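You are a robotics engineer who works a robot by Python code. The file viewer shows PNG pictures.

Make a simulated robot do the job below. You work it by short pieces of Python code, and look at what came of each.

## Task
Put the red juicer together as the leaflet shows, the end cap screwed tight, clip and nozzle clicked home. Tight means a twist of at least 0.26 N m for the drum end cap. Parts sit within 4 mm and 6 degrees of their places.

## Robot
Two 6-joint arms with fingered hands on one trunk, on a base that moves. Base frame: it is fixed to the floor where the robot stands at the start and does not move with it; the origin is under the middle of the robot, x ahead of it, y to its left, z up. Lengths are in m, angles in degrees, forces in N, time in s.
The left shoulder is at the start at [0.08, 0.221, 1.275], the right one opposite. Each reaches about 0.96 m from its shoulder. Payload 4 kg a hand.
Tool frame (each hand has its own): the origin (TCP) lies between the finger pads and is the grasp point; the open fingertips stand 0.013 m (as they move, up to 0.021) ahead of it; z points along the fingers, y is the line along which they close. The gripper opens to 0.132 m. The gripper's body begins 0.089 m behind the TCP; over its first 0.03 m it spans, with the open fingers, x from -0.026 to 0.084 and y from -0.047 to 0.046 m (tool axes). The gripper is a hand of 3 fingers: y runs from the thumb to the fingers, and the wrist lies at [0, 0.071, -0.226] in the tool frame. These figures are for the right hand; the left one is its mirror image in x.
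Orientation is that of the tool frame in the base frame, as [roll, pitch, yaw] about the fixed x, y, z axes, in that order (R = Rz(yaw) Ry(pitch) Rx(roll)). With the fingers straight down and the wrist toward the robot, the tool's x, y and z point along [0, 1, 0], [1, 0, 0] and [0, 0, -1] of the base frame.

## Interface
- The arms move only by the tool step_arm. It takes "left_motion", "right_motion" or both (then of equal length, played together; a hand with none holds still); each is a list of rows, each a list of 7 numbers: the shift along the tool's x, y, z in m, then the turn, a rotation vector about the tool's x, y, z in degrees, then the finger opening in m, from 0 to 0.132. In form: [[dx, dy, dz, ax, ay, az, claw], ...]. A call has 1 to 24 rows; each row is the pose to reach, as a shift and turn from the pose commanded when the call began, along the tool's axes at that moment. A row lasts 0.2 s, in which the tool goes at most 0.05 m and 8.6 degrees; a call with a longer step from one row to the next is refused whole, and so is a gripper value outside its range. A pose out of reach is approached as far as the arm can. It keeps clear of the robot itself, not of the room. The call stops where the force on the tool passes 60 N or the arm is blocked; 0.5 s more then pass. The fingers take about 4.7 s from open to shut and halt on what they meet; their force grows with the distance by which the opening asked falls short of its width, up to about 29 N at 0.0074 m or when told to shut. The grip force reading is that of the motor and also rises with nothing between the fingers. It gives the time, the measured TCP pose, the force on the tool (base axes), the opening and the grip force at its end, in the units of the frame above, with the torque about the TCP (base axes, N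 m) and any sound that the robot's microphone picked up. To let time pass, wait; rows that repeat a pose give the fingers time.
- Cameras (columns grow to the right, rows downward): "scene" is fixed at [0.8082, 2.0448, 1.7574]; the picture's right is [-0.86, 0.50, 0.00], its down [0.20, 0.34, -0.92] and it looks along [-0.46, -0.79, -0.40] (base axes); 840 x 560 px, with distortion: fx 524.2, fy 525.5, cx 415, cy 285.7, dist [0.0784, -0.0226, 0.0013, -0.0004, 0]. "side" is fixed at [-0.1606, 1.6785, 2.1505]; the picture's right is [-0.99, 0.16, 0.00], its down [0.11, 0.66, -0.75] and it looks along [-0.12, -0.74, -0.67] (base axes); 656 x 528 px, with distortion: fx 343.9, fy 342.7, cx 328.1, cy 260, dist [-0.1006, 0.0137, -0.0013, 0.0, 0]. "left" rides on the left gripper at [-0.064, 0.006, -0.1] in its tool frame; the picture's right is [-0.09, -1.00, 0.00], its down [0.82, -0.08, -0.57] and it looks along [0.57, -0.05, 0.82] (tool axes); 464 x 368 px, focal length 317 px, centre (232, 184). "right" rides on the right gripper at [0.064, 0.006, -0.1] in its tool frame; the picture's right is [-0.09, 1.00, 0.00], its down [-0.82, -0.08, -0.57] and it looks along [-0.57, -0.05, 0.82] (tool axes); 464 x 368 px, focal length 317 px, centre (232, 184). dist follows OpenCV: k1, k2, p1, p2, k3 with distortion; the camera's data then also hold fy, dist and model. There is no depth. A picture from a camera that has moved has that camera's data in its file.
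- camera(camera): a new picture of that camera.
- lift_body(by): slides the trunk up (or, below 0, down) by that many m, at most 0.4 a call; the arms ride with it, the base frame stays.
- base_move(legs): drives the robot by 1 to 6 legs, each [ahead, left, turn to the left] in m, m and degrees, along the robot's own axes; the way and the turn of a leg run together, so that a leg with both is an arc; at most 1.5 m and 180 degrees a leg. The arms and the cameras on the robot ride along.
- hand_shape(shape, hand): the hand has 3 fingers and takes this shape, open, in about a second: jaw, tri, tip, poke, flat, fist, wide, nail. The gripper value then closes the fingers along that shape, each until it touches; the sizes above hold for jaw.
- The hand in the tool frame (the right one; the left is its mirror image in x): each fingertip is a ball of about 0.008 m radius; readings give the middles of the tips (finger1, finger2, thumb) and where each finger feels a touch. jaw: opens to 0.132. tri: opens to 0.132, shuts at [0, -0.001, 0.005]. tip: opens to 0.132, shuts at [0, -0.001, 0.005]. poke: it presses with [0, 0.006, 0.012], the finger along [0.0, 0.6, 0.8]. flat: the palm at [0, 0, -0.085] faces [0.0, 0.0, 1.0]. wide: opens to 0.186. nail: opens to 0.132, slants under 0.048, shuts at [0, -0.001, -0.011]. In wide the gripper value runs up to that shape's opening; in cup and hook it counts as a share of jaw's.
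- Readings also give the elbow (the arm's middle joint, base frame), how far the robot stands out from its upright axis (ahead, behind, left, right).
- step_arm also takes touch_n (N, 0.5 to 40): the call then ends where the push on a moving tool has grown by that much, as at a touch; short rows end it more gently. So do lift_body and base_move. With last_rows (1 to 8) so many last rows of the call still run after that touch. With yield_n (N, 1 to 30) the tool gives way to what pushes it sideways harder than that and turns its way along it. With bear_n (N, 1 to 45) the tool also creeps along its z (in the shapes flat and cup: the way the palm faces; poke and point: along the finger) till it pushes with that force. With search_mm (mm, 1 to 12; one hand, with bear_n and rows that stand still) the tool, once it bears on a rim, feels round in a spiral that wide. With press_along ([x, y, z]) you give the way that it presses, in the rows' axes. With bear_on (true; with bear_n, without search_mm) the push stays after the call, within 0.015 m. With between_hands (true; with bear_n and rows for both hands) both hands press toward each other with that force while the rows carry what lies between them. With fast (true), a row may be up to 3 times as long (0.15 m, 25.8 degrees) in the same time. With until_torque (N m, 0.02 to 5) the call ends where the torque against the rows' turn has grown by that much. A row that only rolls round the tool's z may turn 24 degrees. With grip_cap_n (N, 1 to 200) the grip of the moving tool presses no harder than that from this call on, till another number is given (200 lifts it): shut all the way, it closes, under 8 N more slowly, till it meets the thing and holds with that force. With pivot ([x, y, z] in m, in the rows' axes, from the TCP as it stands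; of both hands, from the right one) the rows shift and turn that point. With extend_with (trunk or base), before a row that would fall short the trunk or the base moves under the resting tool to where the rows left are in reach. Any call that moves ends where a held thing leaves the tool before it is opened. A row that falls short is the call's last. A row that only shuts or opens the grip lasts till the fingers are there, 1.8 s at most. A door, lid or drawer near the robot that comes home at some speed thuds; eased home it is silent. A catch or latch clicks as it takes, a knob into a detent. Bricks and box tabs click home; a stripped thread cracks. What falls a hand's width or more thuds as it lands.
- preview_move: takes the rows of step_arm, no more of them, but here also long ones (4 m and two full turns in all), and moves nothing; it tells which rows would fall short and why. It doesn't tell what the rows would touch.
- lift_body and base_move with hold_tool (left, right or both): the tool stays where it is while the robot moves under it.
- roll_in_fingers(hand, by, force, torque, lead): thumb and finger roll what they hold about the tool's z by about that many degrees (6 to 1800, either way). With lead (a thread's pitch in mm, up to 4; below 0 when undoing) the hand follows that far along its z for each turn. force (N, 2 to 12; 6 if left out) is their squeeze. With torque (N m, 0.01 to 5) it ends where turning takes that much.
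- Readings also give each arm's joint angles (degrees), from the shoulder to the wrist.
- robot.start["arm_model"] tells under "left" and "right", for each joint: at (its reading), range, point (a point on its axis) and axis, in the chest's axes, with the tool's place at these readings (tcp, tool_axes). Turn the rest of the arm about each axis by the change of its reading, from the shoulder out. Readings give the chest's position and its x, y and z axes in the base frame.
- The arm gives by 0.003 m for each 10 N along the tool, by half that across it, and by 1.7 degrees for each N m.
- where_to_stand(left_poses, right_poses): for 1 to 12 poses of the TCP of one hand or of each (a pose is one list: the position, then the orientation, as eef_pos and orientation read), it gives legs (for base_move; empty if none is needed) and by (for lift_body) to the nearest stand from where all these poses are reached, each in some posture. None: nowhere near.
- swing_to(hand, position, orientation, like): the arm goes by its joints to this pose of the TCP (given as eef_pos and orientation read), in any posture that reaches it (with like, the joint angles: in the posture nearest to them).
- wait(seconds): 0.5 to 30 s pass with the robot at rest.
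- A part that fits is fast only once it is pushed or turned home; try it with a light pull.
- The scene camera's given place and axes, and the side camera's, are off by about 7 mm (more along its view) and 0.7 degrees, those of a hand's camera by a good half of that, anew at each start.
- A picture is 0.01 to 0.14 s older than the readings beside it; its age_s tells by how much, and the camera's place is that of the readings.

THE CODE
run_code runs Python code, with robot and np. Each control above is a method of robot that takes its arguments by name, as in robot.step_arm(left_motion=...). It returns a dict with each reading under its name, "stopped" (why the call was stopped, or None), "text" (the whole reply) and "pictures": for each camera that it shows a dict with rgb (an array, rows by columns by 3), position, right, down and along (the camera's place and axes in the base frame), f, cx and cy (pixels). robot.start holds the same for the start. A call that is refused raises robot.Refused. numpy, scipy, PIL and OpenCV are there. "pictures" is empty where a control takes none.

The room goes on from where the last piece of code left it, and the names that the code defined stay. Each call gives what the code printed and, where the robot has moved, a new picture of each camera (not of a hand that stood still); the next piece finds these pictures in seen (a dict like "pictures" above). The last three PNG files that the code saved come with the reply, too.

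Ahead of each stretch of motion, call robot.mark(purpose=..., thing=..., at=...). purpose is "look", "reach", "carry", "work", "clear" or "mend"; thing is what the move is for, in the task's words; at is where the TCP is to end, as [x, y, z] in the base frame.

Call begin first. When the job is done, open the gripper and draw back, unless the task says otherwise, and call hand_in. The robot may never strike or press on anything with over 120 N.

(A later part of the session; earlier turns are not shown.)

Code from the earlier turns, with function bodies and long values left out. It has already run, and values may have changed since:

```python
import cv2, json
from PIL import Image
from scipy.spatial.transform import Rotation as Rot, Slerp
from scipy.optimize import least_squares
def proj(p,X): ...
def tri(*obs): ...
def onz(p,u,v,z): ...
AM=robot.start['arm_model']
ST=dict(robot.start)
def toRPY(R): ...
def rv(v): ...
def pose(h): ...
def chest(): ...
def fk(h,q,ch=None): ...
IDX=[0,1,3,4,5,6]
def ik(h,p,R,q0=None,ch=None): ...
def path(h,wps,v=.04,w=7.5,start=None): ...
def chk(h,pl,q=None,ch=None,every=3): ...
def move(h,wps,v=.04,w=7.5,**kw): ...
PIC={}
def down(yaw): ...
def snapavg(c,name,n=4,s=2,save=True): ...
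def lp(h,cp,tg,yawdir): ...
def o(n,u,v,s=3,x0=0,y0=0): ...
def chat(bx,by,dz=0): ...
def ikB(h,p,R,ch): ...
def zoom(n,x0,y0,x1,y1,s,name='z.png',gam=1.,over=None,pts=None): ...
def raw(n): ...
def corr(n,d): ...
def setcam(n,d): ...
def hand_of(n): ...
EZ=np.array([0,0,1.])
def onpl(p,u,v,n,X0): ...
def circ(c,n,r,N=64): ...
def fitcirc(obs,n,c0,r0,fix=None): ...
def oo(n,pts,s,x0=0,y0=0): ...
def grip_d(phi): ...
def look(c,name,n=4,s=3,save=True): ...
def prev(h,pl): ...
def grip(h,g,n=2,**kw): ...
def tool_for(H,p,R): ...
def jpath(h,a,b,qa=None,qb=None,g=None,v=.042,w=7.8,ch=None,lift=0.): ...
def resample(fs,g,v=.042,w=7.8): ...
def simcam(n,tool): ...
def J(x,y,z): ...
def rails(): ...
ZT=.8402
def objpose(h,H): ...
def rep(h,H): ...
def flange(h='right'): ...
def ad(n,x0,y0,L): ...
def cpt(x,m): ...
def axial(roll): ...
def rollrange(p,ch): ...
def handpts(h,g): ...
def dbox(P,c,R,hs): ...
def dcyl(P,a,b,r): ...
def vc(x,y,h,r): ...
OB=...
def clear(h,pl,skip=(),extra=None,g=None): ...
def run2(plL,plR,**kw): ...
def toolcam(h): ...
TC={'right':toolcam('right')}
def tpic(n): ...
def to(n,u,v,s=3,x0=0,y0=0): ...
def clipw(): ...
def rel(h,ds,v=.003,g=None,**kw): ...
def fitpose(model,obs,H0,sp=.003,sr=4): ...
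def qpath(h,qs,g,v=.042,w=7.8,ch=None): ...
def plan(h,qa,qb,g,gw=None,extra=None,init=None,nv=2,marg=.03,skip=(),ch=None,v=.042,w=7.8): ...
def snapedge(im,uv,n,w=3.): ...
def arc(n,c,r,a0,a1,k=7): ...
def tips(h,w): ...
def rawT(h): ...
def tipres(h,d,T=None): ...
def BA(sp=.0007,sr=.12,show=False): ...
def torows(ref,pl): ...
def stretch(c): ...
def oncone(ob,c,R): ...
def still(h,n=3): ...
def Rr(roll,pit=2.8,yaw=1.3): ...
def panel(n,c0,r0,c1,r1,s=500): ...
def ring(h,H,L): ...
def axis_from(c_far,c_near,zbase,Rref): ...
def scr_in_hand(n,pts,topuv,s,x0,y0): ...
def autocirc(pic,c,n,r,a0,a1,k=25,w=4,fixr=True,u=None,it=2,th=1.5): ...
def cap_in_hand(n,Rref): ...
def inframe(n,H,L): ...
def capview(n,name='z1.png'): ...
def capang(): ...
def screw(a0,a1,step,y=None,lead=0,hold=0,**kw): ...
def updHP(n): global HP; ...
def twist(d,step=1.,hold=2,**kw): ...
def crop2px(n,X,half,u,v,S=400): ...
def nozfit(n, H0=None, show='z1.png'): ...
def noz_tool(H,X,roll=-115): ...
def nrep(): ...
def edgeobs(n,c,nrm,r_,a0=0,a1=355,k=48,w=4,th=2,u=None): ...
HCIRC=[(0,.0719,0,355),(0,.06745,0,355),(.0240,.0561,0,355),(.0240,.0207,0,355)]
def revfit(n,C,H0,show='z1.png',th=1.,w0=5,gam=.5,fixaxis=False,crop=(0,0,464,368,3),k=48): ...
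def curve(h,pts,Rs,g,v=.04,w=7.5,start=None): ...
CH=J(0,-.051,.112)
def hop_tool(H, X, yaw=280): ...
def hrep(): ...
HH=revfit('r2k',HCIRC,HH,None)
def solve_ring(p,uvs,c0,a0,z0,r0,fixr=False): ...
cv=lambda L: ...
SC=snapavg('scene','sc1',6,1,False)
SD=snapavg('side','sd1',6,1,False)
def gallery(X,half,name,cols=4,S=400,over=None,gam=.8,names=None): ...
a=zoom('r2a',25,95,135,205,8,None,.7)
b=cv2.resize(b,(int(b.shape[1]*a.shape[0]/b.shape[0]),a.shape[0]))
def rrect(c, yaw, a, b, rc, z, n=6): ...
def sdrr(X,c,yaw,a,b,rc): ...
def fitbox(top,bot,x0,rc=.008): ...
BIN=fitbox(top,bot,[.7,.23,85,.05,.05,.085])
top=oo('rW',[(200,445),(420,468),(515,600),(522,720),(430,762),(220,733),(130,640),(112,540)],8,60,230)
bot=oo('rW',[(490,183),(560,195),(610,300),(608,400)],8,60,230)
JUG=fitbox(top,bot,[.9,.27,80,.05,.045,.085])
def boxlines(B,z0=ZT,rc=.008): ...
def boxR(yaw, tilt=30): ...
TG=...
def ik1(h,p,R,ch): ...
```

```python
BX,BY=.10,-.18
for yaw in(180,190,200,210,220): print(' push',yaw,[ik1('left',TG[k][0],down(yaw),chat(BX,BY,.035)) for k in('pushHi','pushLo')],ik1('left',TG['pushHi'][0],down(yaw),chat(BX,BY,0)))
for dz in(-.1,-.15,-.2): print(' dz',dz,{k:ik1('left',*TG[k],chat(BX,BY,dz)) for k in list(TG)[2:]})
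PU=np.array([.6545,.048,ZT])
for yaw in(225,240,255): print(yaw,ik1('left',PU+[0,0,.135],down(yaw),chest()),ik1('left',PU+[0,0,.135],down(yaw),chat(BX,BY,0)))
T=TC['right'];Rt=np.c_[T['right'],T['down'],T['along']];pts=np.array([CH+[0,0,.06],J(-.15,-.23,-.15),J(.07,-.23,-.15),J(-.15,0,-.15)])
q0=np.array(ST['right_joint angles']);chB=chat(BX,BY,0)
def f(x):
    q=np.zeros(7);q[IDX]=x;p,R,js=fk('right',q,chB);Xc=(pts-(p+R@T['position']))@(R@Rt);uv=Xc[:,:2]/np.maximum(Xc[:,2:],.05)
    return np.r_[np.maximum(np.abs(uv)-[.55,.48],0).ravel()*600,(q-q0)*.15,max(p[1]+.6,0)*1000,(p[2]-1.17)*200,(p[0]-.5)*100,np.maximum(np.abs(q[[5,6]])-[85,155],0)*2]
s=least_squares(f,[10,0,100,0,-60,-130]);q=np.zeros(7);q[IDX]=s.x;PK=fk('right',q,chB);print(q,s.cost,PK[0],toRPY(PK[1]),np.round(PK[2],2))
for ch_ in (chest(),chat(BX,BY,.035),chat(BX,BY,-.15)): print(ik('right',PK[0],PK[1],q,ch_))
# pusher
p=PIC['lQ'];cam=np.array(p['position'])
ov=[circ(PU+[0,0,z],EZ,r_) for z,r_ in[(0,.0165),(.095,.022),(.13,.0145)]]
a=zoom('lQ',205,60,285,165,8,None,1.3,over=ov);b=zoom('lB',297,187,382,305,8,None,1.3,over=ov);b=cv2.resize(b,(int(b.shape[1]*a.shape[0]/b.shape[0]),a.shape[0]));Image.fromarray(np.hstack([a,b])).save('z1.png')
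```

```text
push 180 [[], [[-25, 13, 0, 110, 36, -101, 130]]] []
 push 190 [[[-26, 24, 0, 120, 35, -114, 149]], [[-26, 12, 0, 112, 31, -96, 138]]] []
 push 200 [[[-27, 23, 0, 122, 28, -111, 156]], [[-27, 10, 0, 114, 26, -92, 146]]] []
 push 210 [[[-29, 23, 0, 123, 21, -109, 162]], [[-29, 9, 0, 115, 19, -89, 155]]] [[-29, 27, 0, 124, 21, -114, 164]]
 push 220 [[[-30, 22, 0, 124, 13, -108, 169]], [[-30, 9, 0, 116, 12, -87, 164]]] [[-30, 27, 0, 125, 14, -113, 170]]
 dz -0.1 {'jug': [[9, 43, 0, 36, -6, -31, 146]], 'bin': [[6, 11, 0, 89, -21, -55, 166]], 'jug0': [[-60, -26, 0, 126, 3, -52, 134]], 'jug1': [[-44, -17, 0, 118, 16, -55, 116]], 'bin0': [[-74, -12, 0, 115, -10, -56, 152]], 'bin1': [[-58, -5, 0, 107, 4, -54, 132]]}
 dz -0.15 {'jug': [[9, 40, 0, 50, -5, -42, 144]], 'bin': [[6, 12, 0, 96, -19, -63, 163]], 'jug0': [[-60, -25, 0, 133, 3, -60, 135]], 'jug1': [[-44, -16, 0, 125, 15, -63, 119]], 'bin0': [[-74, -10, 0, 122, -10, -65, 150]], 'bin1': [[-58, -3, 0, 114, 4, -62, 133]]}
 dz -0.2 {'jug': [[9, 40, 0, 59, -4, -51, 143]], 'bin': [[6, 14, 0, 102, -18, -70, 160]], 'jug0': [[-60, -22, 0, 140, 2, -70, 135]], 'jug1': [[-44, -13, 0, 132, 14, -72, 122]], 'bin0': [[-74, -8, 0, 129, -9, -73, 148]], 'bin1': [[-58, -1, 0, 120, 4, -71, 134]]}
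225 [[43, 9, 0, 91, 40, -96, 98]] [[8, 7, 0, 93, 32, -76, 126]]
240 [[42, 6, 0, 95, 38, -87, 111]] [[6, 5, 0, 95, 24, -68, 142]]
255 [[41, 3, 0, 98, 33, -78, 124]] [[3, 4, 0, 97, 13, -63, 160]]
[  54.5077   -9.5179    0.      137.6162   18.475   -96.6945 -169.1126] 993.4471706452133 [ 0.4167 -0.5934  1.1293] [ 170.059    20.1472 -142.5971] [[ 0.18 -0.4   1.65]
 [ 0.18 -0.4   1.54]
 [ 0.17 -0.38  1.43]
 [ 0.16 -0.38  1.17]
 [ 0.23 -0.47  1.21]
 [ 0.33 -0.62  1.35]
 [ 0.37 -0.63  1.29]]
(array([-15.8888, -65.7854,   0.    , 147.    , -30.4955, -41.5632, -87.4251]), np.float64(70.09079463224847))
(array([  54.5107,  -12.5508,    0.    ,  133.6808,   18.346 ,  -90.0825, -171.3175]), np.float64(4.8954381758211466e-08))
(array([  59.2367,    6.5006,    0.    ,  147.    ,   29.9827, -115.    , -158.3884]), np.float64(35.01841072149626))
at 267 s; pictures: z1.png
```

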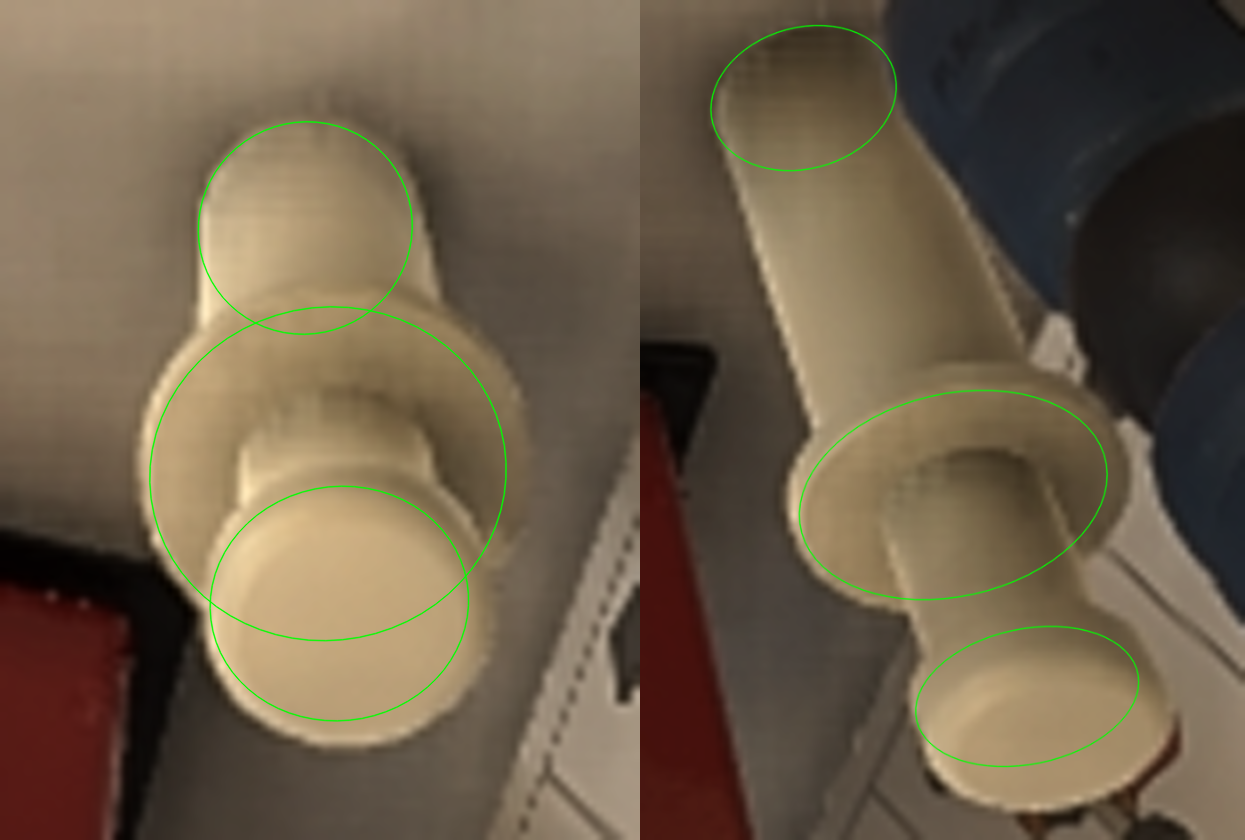

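```python
BX,BY=.10,-.17
chA=chest();chB=chat(BX,BY,0);q0=np.array(ST['right_joint angles'])
pts=np.array([CH+[0,0,.03],J(-.13,-.2,-.15),J(.06,-.2,-.15),J(-.13,0,-.15)])
def f(x):
    q=np.zeros(7);q[IDX]=x[:6];qa=np.zeros(7);qa[IDX]=x[6:];p,R,js=fk('right',q,chB);pa,Ra,_=fk('right',qa,chA)
    out=[]
    for dz,P in((0,pts[:1]),(-.15,pts[1:])):
        Xc=(P-(p+[0,0,dz]+R@T['position']))@(R@Rt);uv=Xc[:,:2]/np.maximum(Xc[:,2:],.05);out+=list(np.maximum(np.abs(uv)-[.6,.5],0).ravel()*300)
    lim=lambda q:np.maximum(np.abs(q[[1,3,5,6]])-[25,130,102,155],0)*3
    return np.r_[out,(qa-q0)*.1,max(p[1]+.56,0)*1000,(p[2]-1.2)*200,lim(q),lim(qa),(p-pa)*2000,np.degrees(Rot.from_matrix(R.T@Ra).as_rotvec())*5]
for x0 in([10,0,110,20,-80,-120]*2,[10,0,110,60,-80,-100]*2):
    s=least_squares(f,x0);q=np.zeros(7);q[IDX]=s.x[:6];PK=fk('right',q,chB);print(s.x.round(0),s.cost,PK[0],toRPY(PK[1]),s.fun[:8].round(0),np.round(PK[2][3:],2).tolist())
qpk=np.zeros(7);qpk[IDX]=s.x[6:]
```

```text
[  35.   16.  101.   16. -104. -159.    3.  -11.  132.    8. -102. -130.] 362.9106641673382 [ 0.5701 -0.5589  1.0943] [ 147.0298   18.2257 -139.4795] [2. 0. 0. 4. 0. 0. 0. 0.] [[0.29, -0.47, 1.19], [0.39, -0.53, 1.21], [0.56, -0.65, 1.31], [0.58, -0.65, 1.24]]
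[  87.   30.   -2.   26. -110. -150.  -48.  -39.   60.  158.  -70. -155.] 3025.8183071353847 [ 0.3064 -0.5338  0.9847] [ 54.932  -17.3645 157.0522] [0. 0. 0. 0. 0. 0. 2. 6.] [[0.19, -0.61, 1.24], [0.19, -0.62, 1.12], [0.2, -0.73, 0.92], [0.22, -0.67, 0.91]]
at 267 s; pictures: none, as the robot has not moved
```

```python
def f(x):
    q=np.zeros(7);q[IDX]=x[:6];qa=np.zeros(7);qa[IDX]=x[6:];p,R,js=fk('right',q,chB);pa,Ra,_=fk('right',qa,chA)
    out=[]
    for dz,P in((0,pts[:1]),(-.15,pts[1:])):
        Xc=(P-(p+[0,0,dz]+R@T['position']))@(R@Rt);uv=Xc[:,:2]/np.maximum(Xc[:,2:],.05);out+=list(np.maximum(np.abs(uv)-[.6,.5],0).ravel()*300)
    lim=lambda q:np.maximum(np.abs(q[[1,3,5,6]])-[30,134,106,160],0)*3
    return np.r_[out,(qa-q0)*.1,max(p[1]+.54,0)*1000,min(p[2]-1.17,0)*2000,lim(q),lim(qa),(p-pa)*2000,np.degrees(Rot.from_matrix(R.T@Ra).as_rotvec())*5]
s=least_squares(f,[35,16,101,16,-104,-159,3,-11,132,8,-102,-130]);q=np.zeros(7);q[IDX]=s.x[:6];PK=fk('right',q,chB);print(s.x.round(0),s.cost,PK[0],toRPY(PK[1]),s.fun[:8].round(0),np.round(PK[2][3:],2).tolist())
qpk=np.zeros(7);qpk[IDX]=s.x[6:]
OB['hopper']=lambda P:dcyl(P,CH+[0,0,.0],CH+[0,0,.034],.072)
tp,tR=pose('right');pa=tp+[0,0,.04];qa,e=ik('right',pa,tR)
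plR=path('right',[(pa,tR,.165)],v=.02)+plan('right',qa,qpk,.165)
chk('right',plR)
PU=np.array([.6552,.0484,ZT]);OB['pusher']=vc(PU[0],PU[1],.137,.024)
plL=curve('left',[PU+[-.003,.006,.21],PU+[0,0,.165]],[down(240),down(240)],.05,v=.02,w=5);clear('left',plL);chk('left',plL)
```

```text
[  28.   21.  109.   15. -105. -165.   -7.    0.  136.   -1. -109. -138.] 205.09621423713577 [ 0.6183 -0.5397  1.1685] [ 161.8136   17.3989 -122.7174] [0. 0. 1. 6. 0. 0. 0. 0.] [[0.33, -0.47, 1.21], [0.42, -0.52, 1.25], [0.58, -0.6, 1.39], [0.62, -0.6, 1.33]]
right 8 rows; clearance {'hopper': (0.028, 0)}
[[ -62.   22.    0.  108.  -30. -101. -141.]
 [ -46.   15.    0.  120.  -19. -106. -140.]
 [ -28.    7.    0.  129.   -9. -108. -139.]
 [  -7.    0.    0.  136.   -1. -109. -138.]]
[[0.58, -0.25, 1.18], [0.61, -0.37, 1.17], [0.62, -0.5, 1.16]]
0 [ 0.566 -0.213  1.158] [ -62.   21.    0.  107.  -30.  -98. -140.] err0.0 dq3 elb [ 0.36 -0.49  1.21] wr [ 0.5  -0.23  1.38]
3 [ 0.591 -0.293  1.173] [ -50.   17.    0.  117.  -22. -105. -141.] err0.0 dq6 elb [ 0.37 -0.53  1.2 ] wr [ 0.55 -0.32  1.4 ]
6 [ 0.614 -0.415  1.165] [ -31.    8.    0.  128.  -11. -108. -139.] err0.0 dq7 elb [ 0.36 -0.59  1.18] wr [ 0.59 -0.46  1.4 ]
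9 [ 0.619 -0.54   1.167] [  -7.    0.    0.  136.   -1. -109. -138.] err0.0 dq8 elb [ 0.32 -0.63  1.17] wr [ 0.58 -0.6   1.39]
left 10 rows; clearance {'body': (0.055, 9), 'pusher': (0.016, 9)}
0 [0.634 0.092 1.121] [ 46.  10.   0. 115.  27. -94. 144.] err0.0 dq4 elb [ 0.35 -0.12  1.18] wr [0.56 0.09 1.35]
3 [0.645 0.07  1.09 ] [ 44.   9.   0. 111.  33. -95. 133.] err0.0 dq4 elb [ 0.35 -0.13  1.18] wr [0.58 0.09 1.32]
6 [0.651 0.056 1.057] [ 43.   8.   0. 106.  38. -97. 120.] err0.0 dq4 elb [ 0.35 -0.14  1.18] wr [0.59 0.09 1.28]
9 [0.655 0.048 1.005] [ 42.   7.   0.  99.  38. -91. 114.] err0.0 dq2 elb [ 0.34 -0.14  1.18] wr [0.59 0.08 1.23]
at 267 s; pictures: none, as the robot has not moved
```

```python
robot.mark(purpose='clear',thing='hopper',at=PK[0].tolist())
grip('right',.165,1);look('right','r2l',save=False);HH=revfit('r2l',HCIRC,HH,None);hrep()
zoom('r2l',165,80,295,200,6,'z1.png',.6)
robot.mark(purpose='reach',thing='pusher',at=(PU+[0,0,.12]).tolist())
r=run2(plL,plR)
look('left','lR');look('right','r2m')
```

```text
t 268.4 stopped: None
right eef_pos=[0.5662, -0.2134, 1.138] orientation=[179.9, 1.2, -80.1] wrist_force=[0.6, -0.6, -0.4] moment=[-0.02, -0.03, -0.02] width=0.1648 grip_force=0.1 joint angles=[-62.4, 18.8, 0.0, 105.7, -30.2, -95.5, -137.9]
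   left_mean force : [-0.18, 0.01, -0.06]
   right_mean force : [-0.08, 0.23, 0.1]
   right joints allow a turn about the tool's z of : [40.0, -30.0]
[[0.0123, 0.0897, -0.0048], [-0.0118, 0.0892, -0.0049], [-0.0003, -0.0905, -0.0054]]
centre [-0.0009 -0.0003 -0.0036] tilt [ 0.7356 -0.008 ] res 0.11710205883545648 166
collar end in J [-0.0001 -0.0506  0.0981] axis [-0.1959  0.4309] F [ 0.6339 -0.564  -0.4   ] M [-0.0182 -0.0311 -0.02  ]
t 271.0 stopped: None
left eef_pos=[0.6548, 0.048, 1.0043] orientation=[179.9, 0.1, -119.8] wrist_force=[0.5, -0.7, -0.6] moment=[0.06, 0.01, -0.01] width=0.049 grip_force=0.1 joint angles=[42.2, 6.2, 0.0, 99.3, 37.6, -90.7, 113.5]
right eef_pos=[0.6197, -0.539, 1.1666] orientation=[162.0, 18.5, -122.4] wrist_force=[0.2, 0.0, 0.9] moment=[0.03, 0.01, 0.0] width=0.1652 grip_force=0.1 joint angles=[-6.9, -0.1, 0.0, 136.5, -0.6, -107.8, -137.4]
   left joints allow a turn about the tool's z of : [40.0, -50.0]
   right joints allow a turn about the tool's z of : [10.0, -40.0]
at 271 s; pictures: scene, right, left, side, z1.png, lR.png, r2m.png
```

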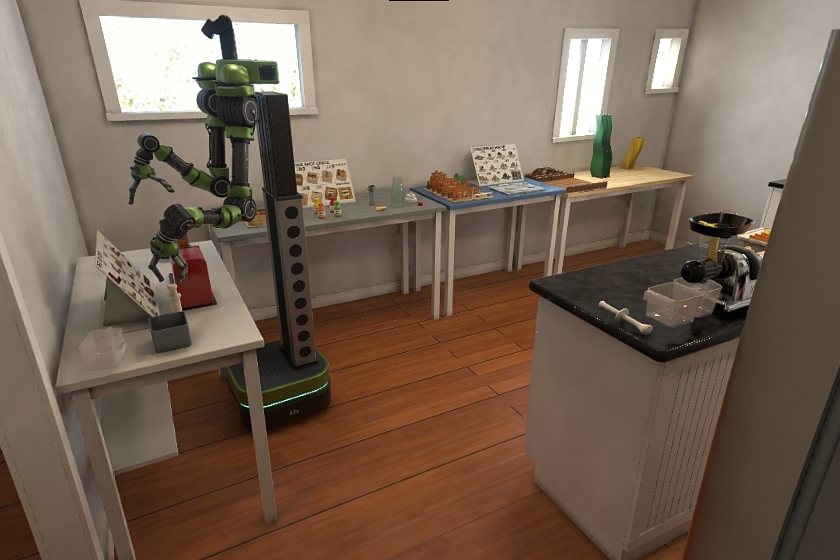

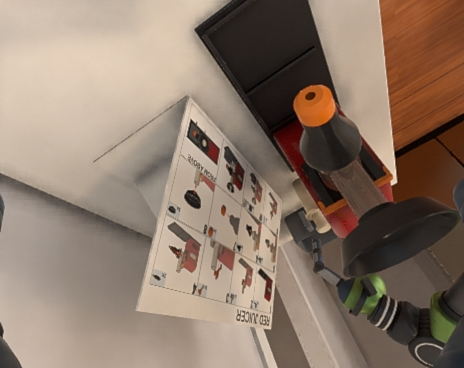

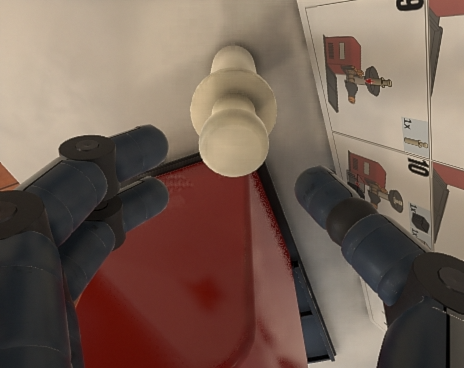

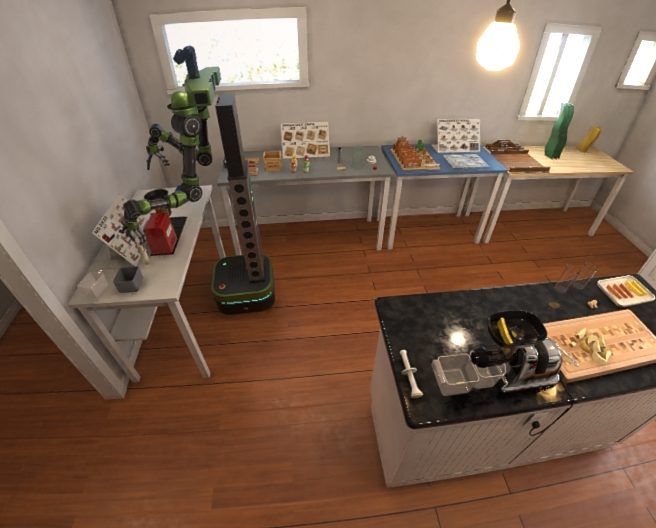

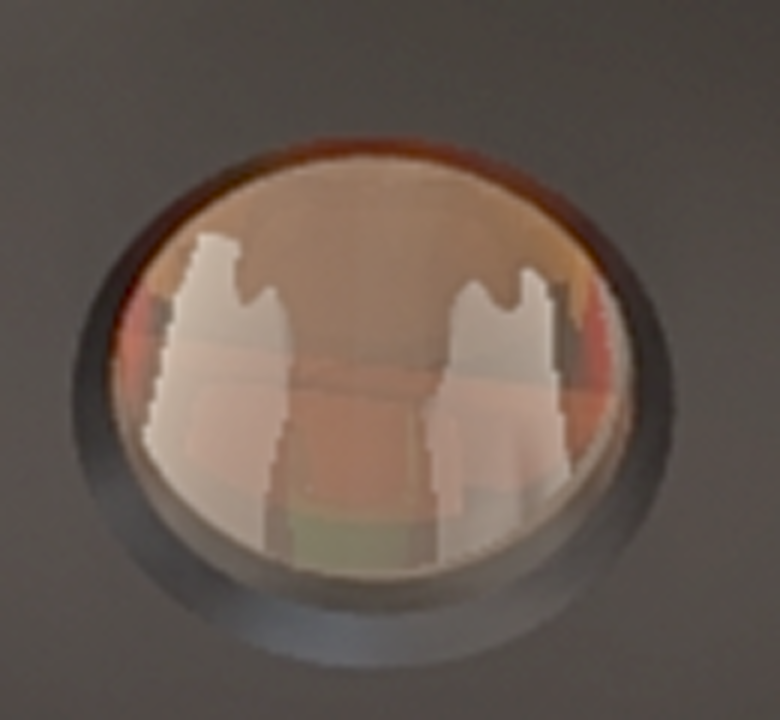

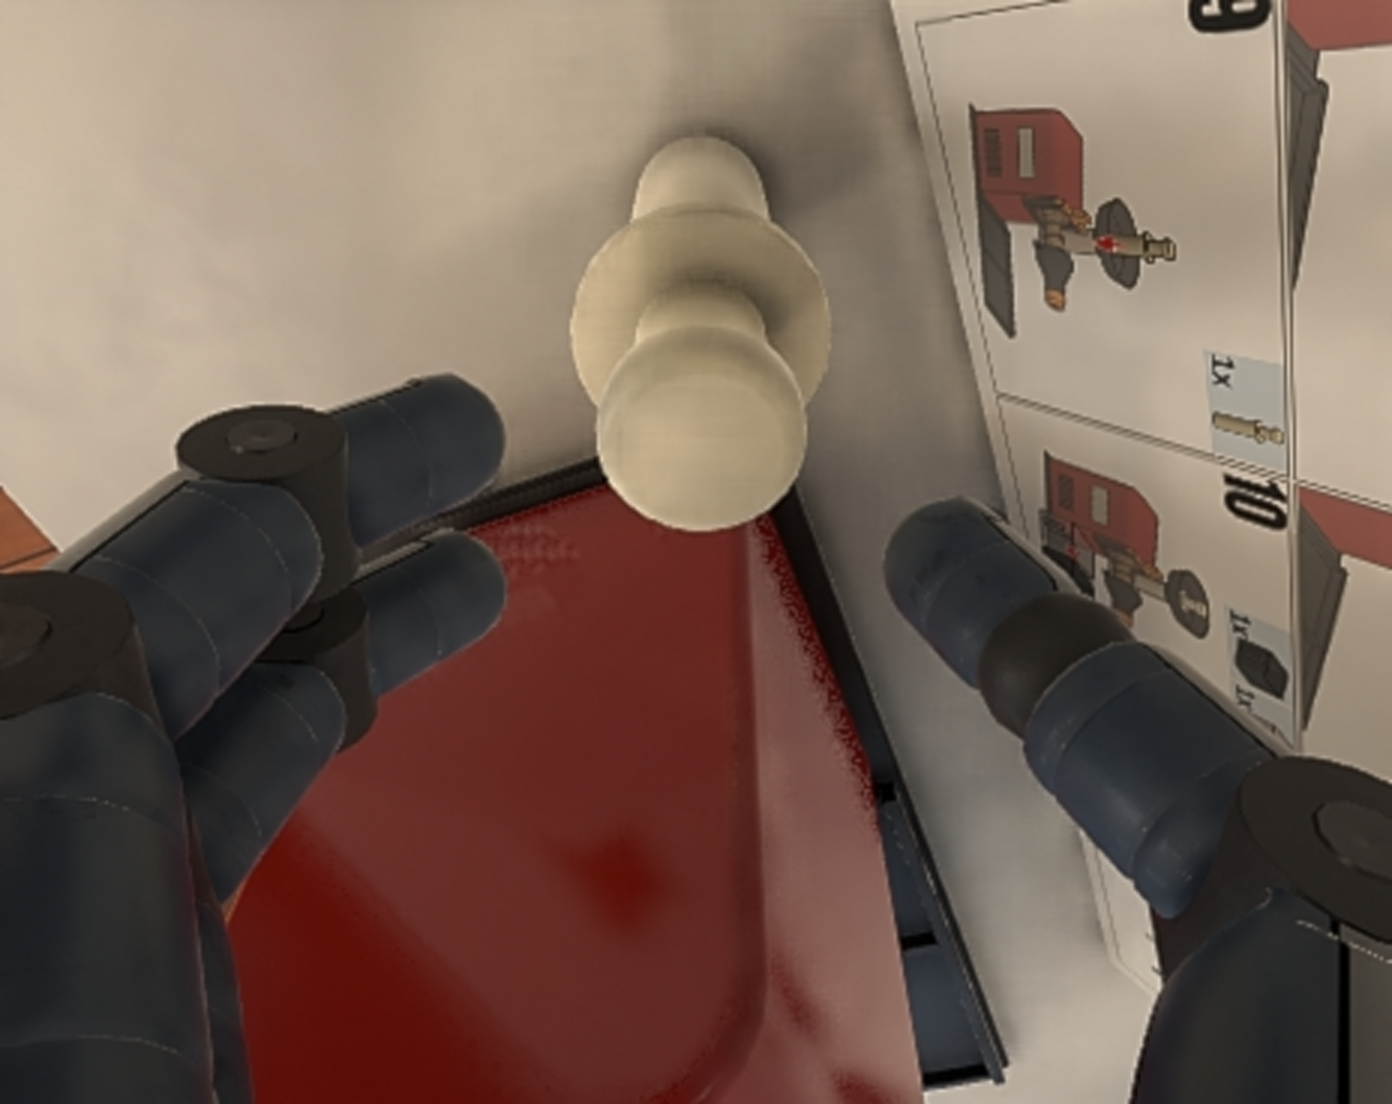

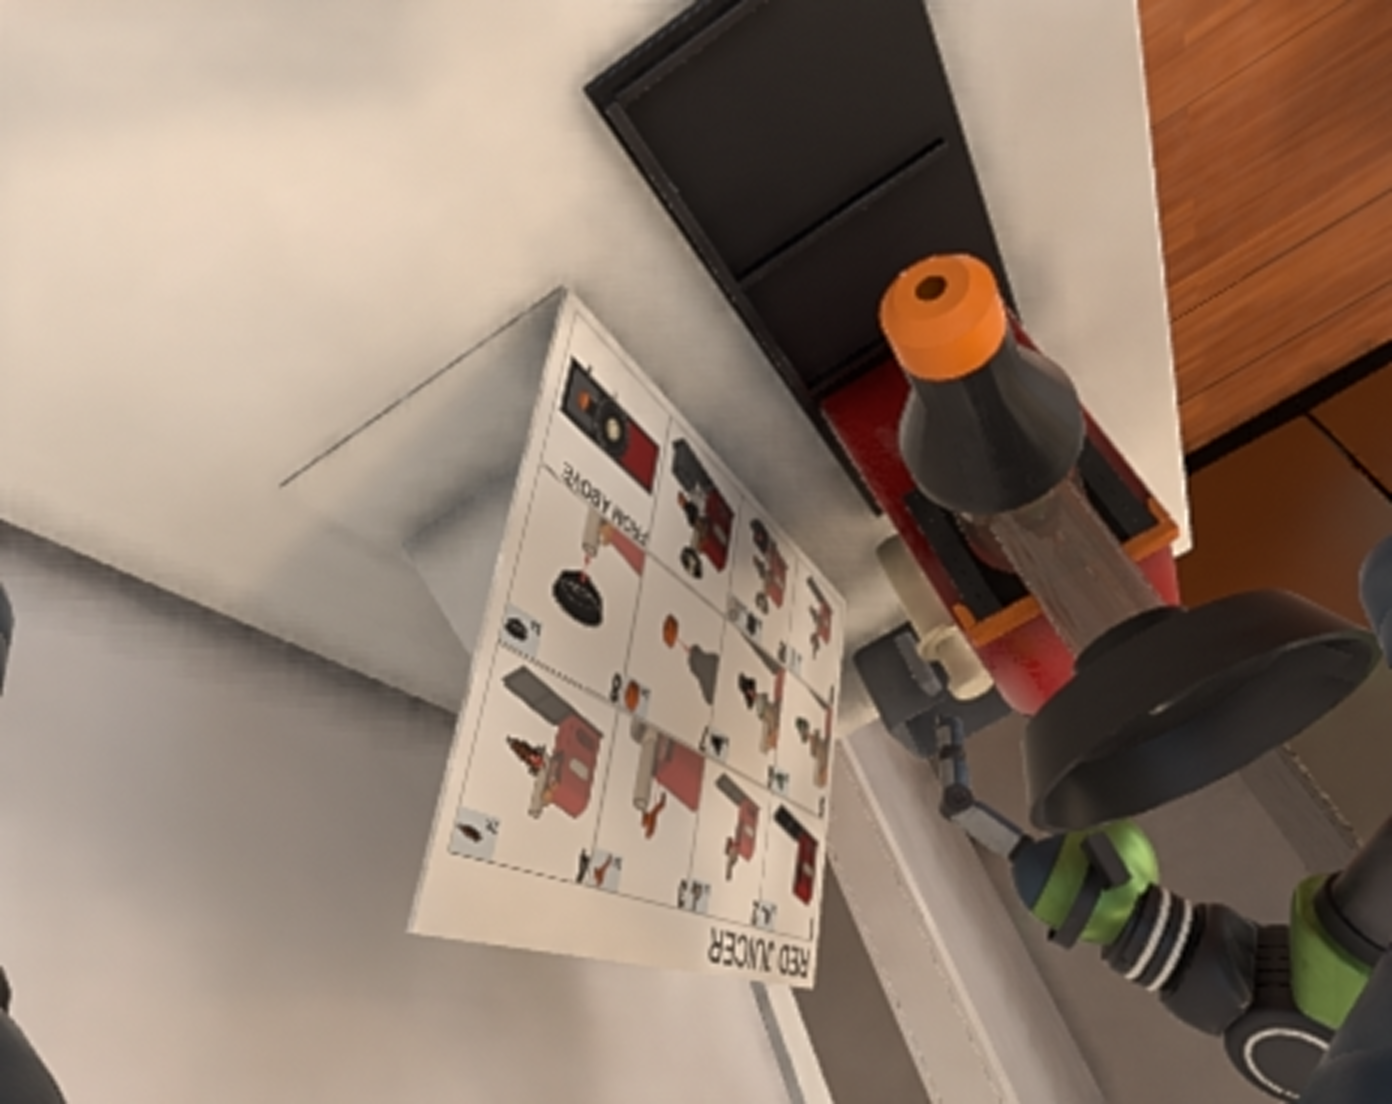

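```python
p=PIC['lR'];cam=np.array(p['position']);u_=-pose('left')[1][:,0]
PM={}
def ringfit(n,pts,z,arcs,s=3,x0=0,y0=0,th=1,w=2):
    ob=oo(n,pts,s,x0,y0);c,r_,res=fitcirc(ob,EZ,np.mean([onz(*b,z) for b in ob],0),.02,fix=lambda x:[(x[2]-z)*1e4])
    for it in range(2):
        ob=sum([edgeobs(n,c,EZ,r_,a,b,20,w,th,u_) for a,b in arcs],[])
        s_=least_squares(lambda x:[(np.linalg.norm(onz(*b,z)[:2]-x[:2])-x[2])*1000 for b in ob],[c[0],c[1],r_],x_scale=.001,loss='soft_l1',f_scale=.1);c=np.r_[s_.x[:2],z];r_=s_.x[2]
    return c,r_,np.median(np.abs(s_.fun))
PM['base']=ringfit('lR',[(700,136),(660,151),(640,182),(740,150),(760,180)],ZT+.003,[(-75,75)])
PM['collar']=ringfit('lR',[(571,330),(590,265),(585,390),(830,330),(810,262),(815,385)],ZT+.096,[(50,115),(-115,-50)])
PM['knob']=ringfit('lR',[(597,435),(630,505),(700,531),(775,503),(806,432)],ZT+.134,[(90,270)])
for k,v in PM.items(): print(k,v)
ax=PM['base'][0]
for k in('collar','knob'):
    c,r_,_=PM[k];s=((ax-cam)[:2]@(c-cam)[:2])/((c-cam)[:2]@(c-cam)[:2]);print(k,cam+(c-cam)*s-[0,0,ZT],r_*s)
u_=np.array([0,1.,0])
k2=ringfit('lQ',[(692,408),(708,445),(745,459),(785,443),(801,405)],ZT+.134,[(90,270)]);c2=ringfit('lQ',[(667,350),(675,318),(680,388),(813,350),(800,310)],ZT+.096,[(50,115),(-115,-50)]);print(k2,c2)
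for A,B in((PM['knob'],k2),(PM['collar'],c2)):
    X,e=tri((p,*proj(p,A[0])[0]),(PIC['lQ'],*proj(PIC['lQ'],B[0])[0]));print(X-[0,0,ZT],e)
ov=[circ(v[0],EZ,v[1]) for v in PM.values()]
a=zoom('lR',180,35,290,185,6,None,1.3,over=ov);b=zoom('r2m',280,170,340,245,12,None,1.,over=ov);Image.fromarray(np.hstack([a,b])).save('z1.png')
```

```text
base (array([0.6554, 0.0483, 0.8432]), np.float64(0.017161939081982533), np.float64(0.05342728188025697))
collar (array([0.6554, 0.0484, 0.9362]), np.float64(0.024107651157248625), np.float64(0.10887893894605434))
knob (array([0.6551, 0.0474, 0.9742]), np.float64(0.016033017988390682), np.float64(0.050084252759846626))
collar [0.6554 0.0483 0.0957] 0.024154860464222532
knob [0.6554 0.0483 0.1358] 0.015815032427732495
(array([0.6553, 0.0489, 0.9742]), np.float64(0.0163368856991901), np.float64(0.0864606528936454)) (array([0.6548, 0.0501, 0.9362]), np.float64(0.02411479830884692), np.float64(0.1300002644605749))
[0.6553 0.0485 0.1348] [0.0007, 0.0007]
[0.6551 0.0482 0.0933] [0.0007, 0.0007]
at 271 s; pictures: z1.png
```

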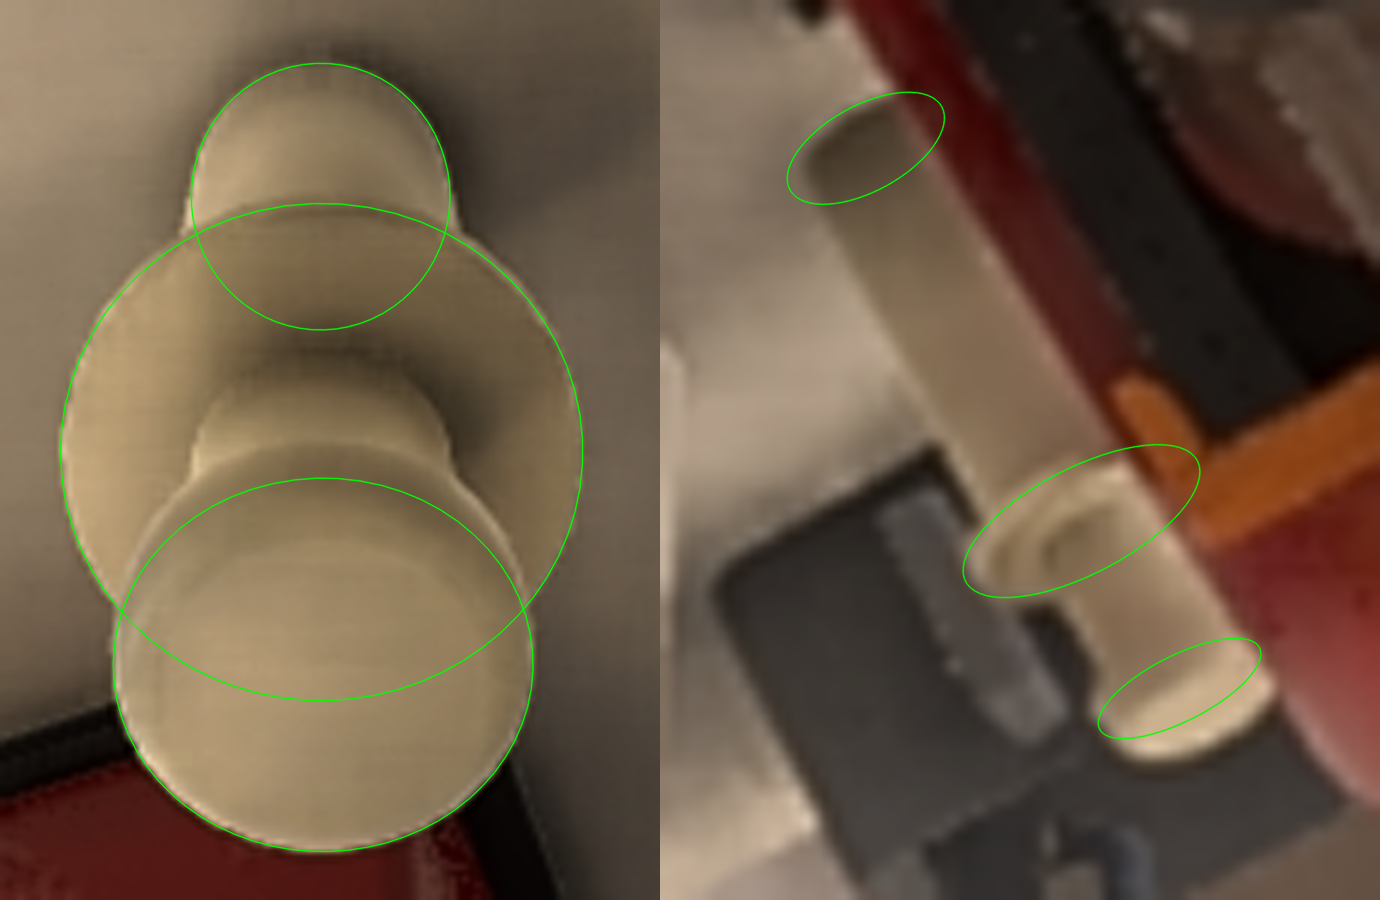

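```python
PU=np.array([.6554,.0483,ZT]);R=down(240);pg=PU+[0,0,.1185]-R@[0,.0015,0]
PCIRC=[(-.003,.01716,110,250),(-.0957,.02415,65,130),(-.0957,.02415,230,295),(-.1358,.01582,-90,90)]
tp,tR=pose('left');HU=revfit('lR',PCIRC,(tR.T@(PU-tp),EZ),None,w0=3,k=24)
r=move('left',[(pg+[0,0,.012],R,.044,.017),(pg,R,.044,.012)])
look('left','lS',save=False);tp,tR=pose('left');HU=revfit('lS',PCIRC,(tR.T@(PU-tp),EZ),w0=5,k=24,gam=1.2,crop=(130,30,340,290,4))
```

```text
centre [-0.0016 -0.0013  0.1648] tilt [ 0.0943 -0.0542] res 0.06097661604504562 96
t 272.1 stopped: None
left eef_pos=[0.6564, 0.047, 0.9574] orientation=[179.8, 0.0, -120.4] wrist_force=[-0.3, -0.5, 0.4] moment=[0.01, -0.02, 0.0] width=0.0435 grip_force=0.1 joint angles=[42.0, 5.9, 0.0, 91.9, 37.8, -84.9, 108.6]
   left joints allow a turn about the tool's z of : [50.0, -50.0]
centre [-0.0008  0.0006  0.1186] tilt [-0.602  -0.0152] res 0.07632448388332838 96
at 272 s; pictures: scene, left, side, z1.png
```

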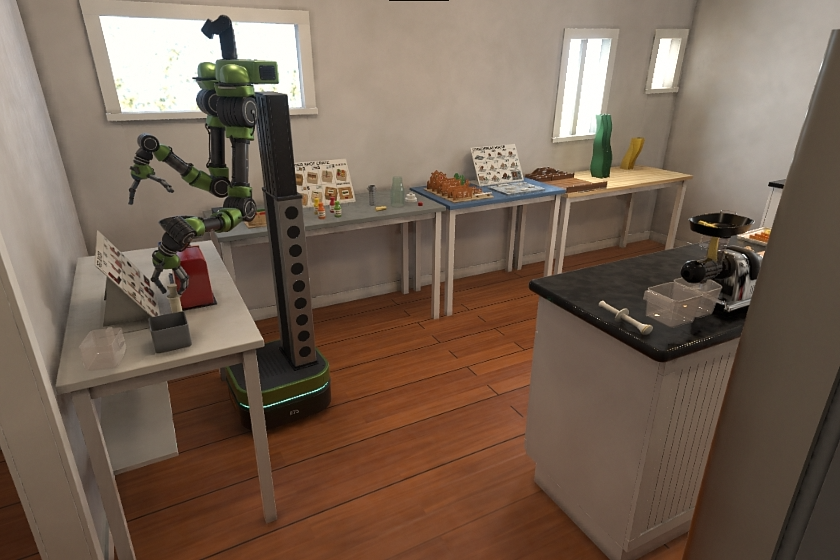

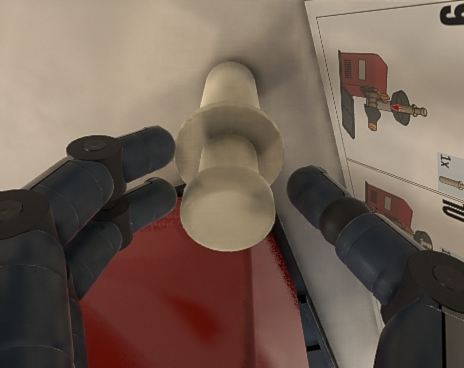

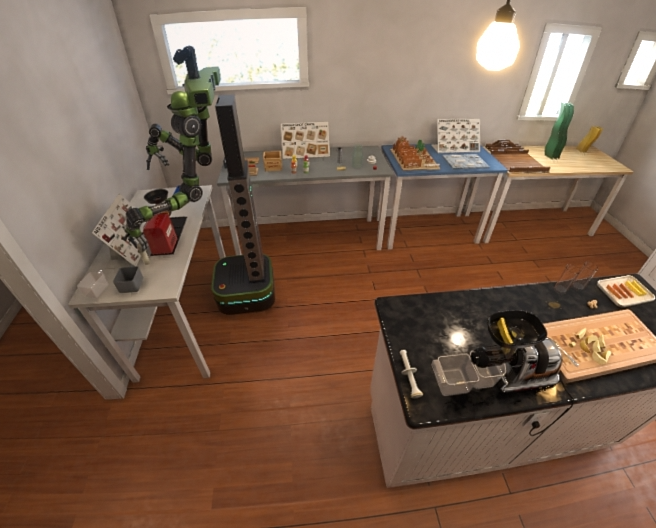

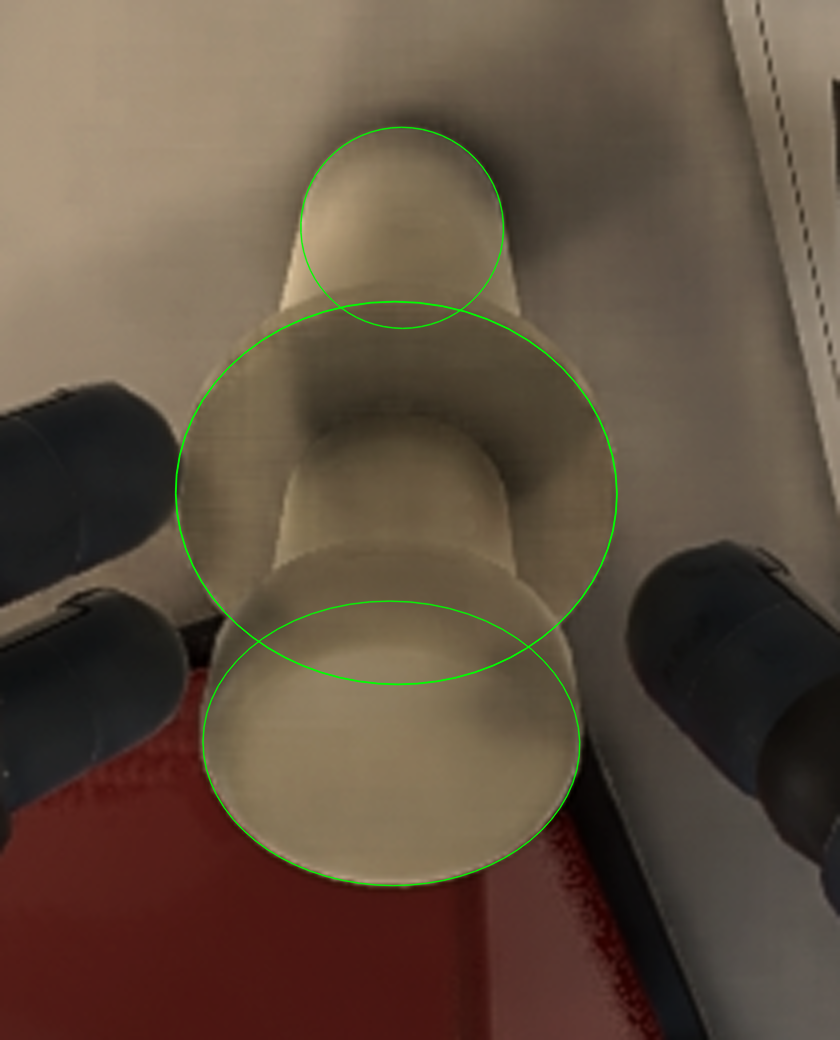

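```python
r=grip('left',0.,3,grip_cap_n=14)
look('left','lT',save=False);HU=revfit('lT',PCIRC,HU,None,w0=6,k=24)
robot.mark(purpose='carry',thing='pusher',at=(CH+[0,0,.036]).tolist())
r=rel('left',[[0,0,.012],[0,0,.09]],v=.026)
look('left','lU',save=False);HU=revfit('lU',PCIRC,HU,w0=7,k=24,gam=1.2,crop=(130,30,340,290,4))
for t in np.linspace(0,1,5):
    ch_=chat(.2025+(BX-.2025)*t,-.42+(BY+.42)*t);print([ (ik(h,*pose(h),None,ch_)[0].round(0),round(ik(h,*pose(h),None,ch_)[1],1)) for h in('left','right')])
```

```text
t 274.1 stopped: None
left eef_pos=[0.6567, 0.0472, 0.9573] orientation=[179.8, 0.0, -120.4] wrist_force=[0.7, -0.4, -0.3] moment=[0.02, -0.02, -0.01] width=0.0169 grip_force=13.8 joint angles=[42.0, 5.9, 0.0, 91.9, 37.8, -84.8, 108.6]
   left_mean force : [-0.13, 0.04, 0.11]
   left_touch : [[-0.0075, 0.0108, 0.0046], [0.0082, 0.0099, 0.0049], [-0.0006, -0.01, 0.0034]]
   right_mean force : [0.08, -0.04, -0.03]
   left joints allow a turn about the tool's z of : [50.0, -50.0]
[[-0.012, 0.0144, 0.0047], [0.0125, 0.0143, 0.0049], [0.0012, -0.0173, 0.0031]]
centre [-0.0005 -0.0026  0.1178] tilt [-0.5949 -1.7122] res 0.08317246056390934 88
t 275.4 stopped: None
left eef_pos=[0.6588, 0.0491, 1.0474] orientation=[179.9, 0.1, -120.4] wrist_force=[0.4, -0.4, -0.7] moment=[-0.01, 0.0, 0.01] width=0.0169 grip_force=14.3 joint angles=[41.9, 8.3, 0.0, 104.0, 37.9, -96.2, 117.5]
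   left_touch : [[-0.008, 0.0109, 0.005], [0.0074, 0.0106, 0.0047], [-0.0006, -0.01, 0.0033]]
   left joints allow a turn about the tool's z of : [30.0, -50.0]
centre [-0.0006 -0.0025  0.1178] tilt [-0.6451 -1.7111] res 0.10128783296065383 85
[(array([ 42.,   9.,   0., 103.,  38., -96., 117.]), np.float64(0.0)), (array([  -7.,    0.,    0.,  136.,   -1., -108., -137.]), np.float64(0.0))]
[(array([ 33.,   6.,   0., 107.,  35., -92., 124.]), np.float64(0.0)), (array([   4.,    4.,    0.,  132.,    5., -107., -146.]), np.float64(0.0))]
[(array([ 23.,   5.,   0., 108.,  31., -87., 132.]), np.float64(0.0)), (array([  14.,    8.,    0.,  126.,    9., -107., -153.]), np.float64(0.0))]
[(array([ 14.,   6.,   0., 107.,  27., -83., 140.]), np.float64(0.0)), (array([  21.,   14.,    0.,  118.,   13., -106., -159.]), np.float64(0.0))]
[(array([  5.,   8.,   0., 104.,  22., -79., 147.]), np.float64(0.0)), (array([  28.,   20.,    0.,  108.,   15., -104., -165.]), np.float64(0.0))]
at 275 s; pictures: scene, left, side, z1.png
```

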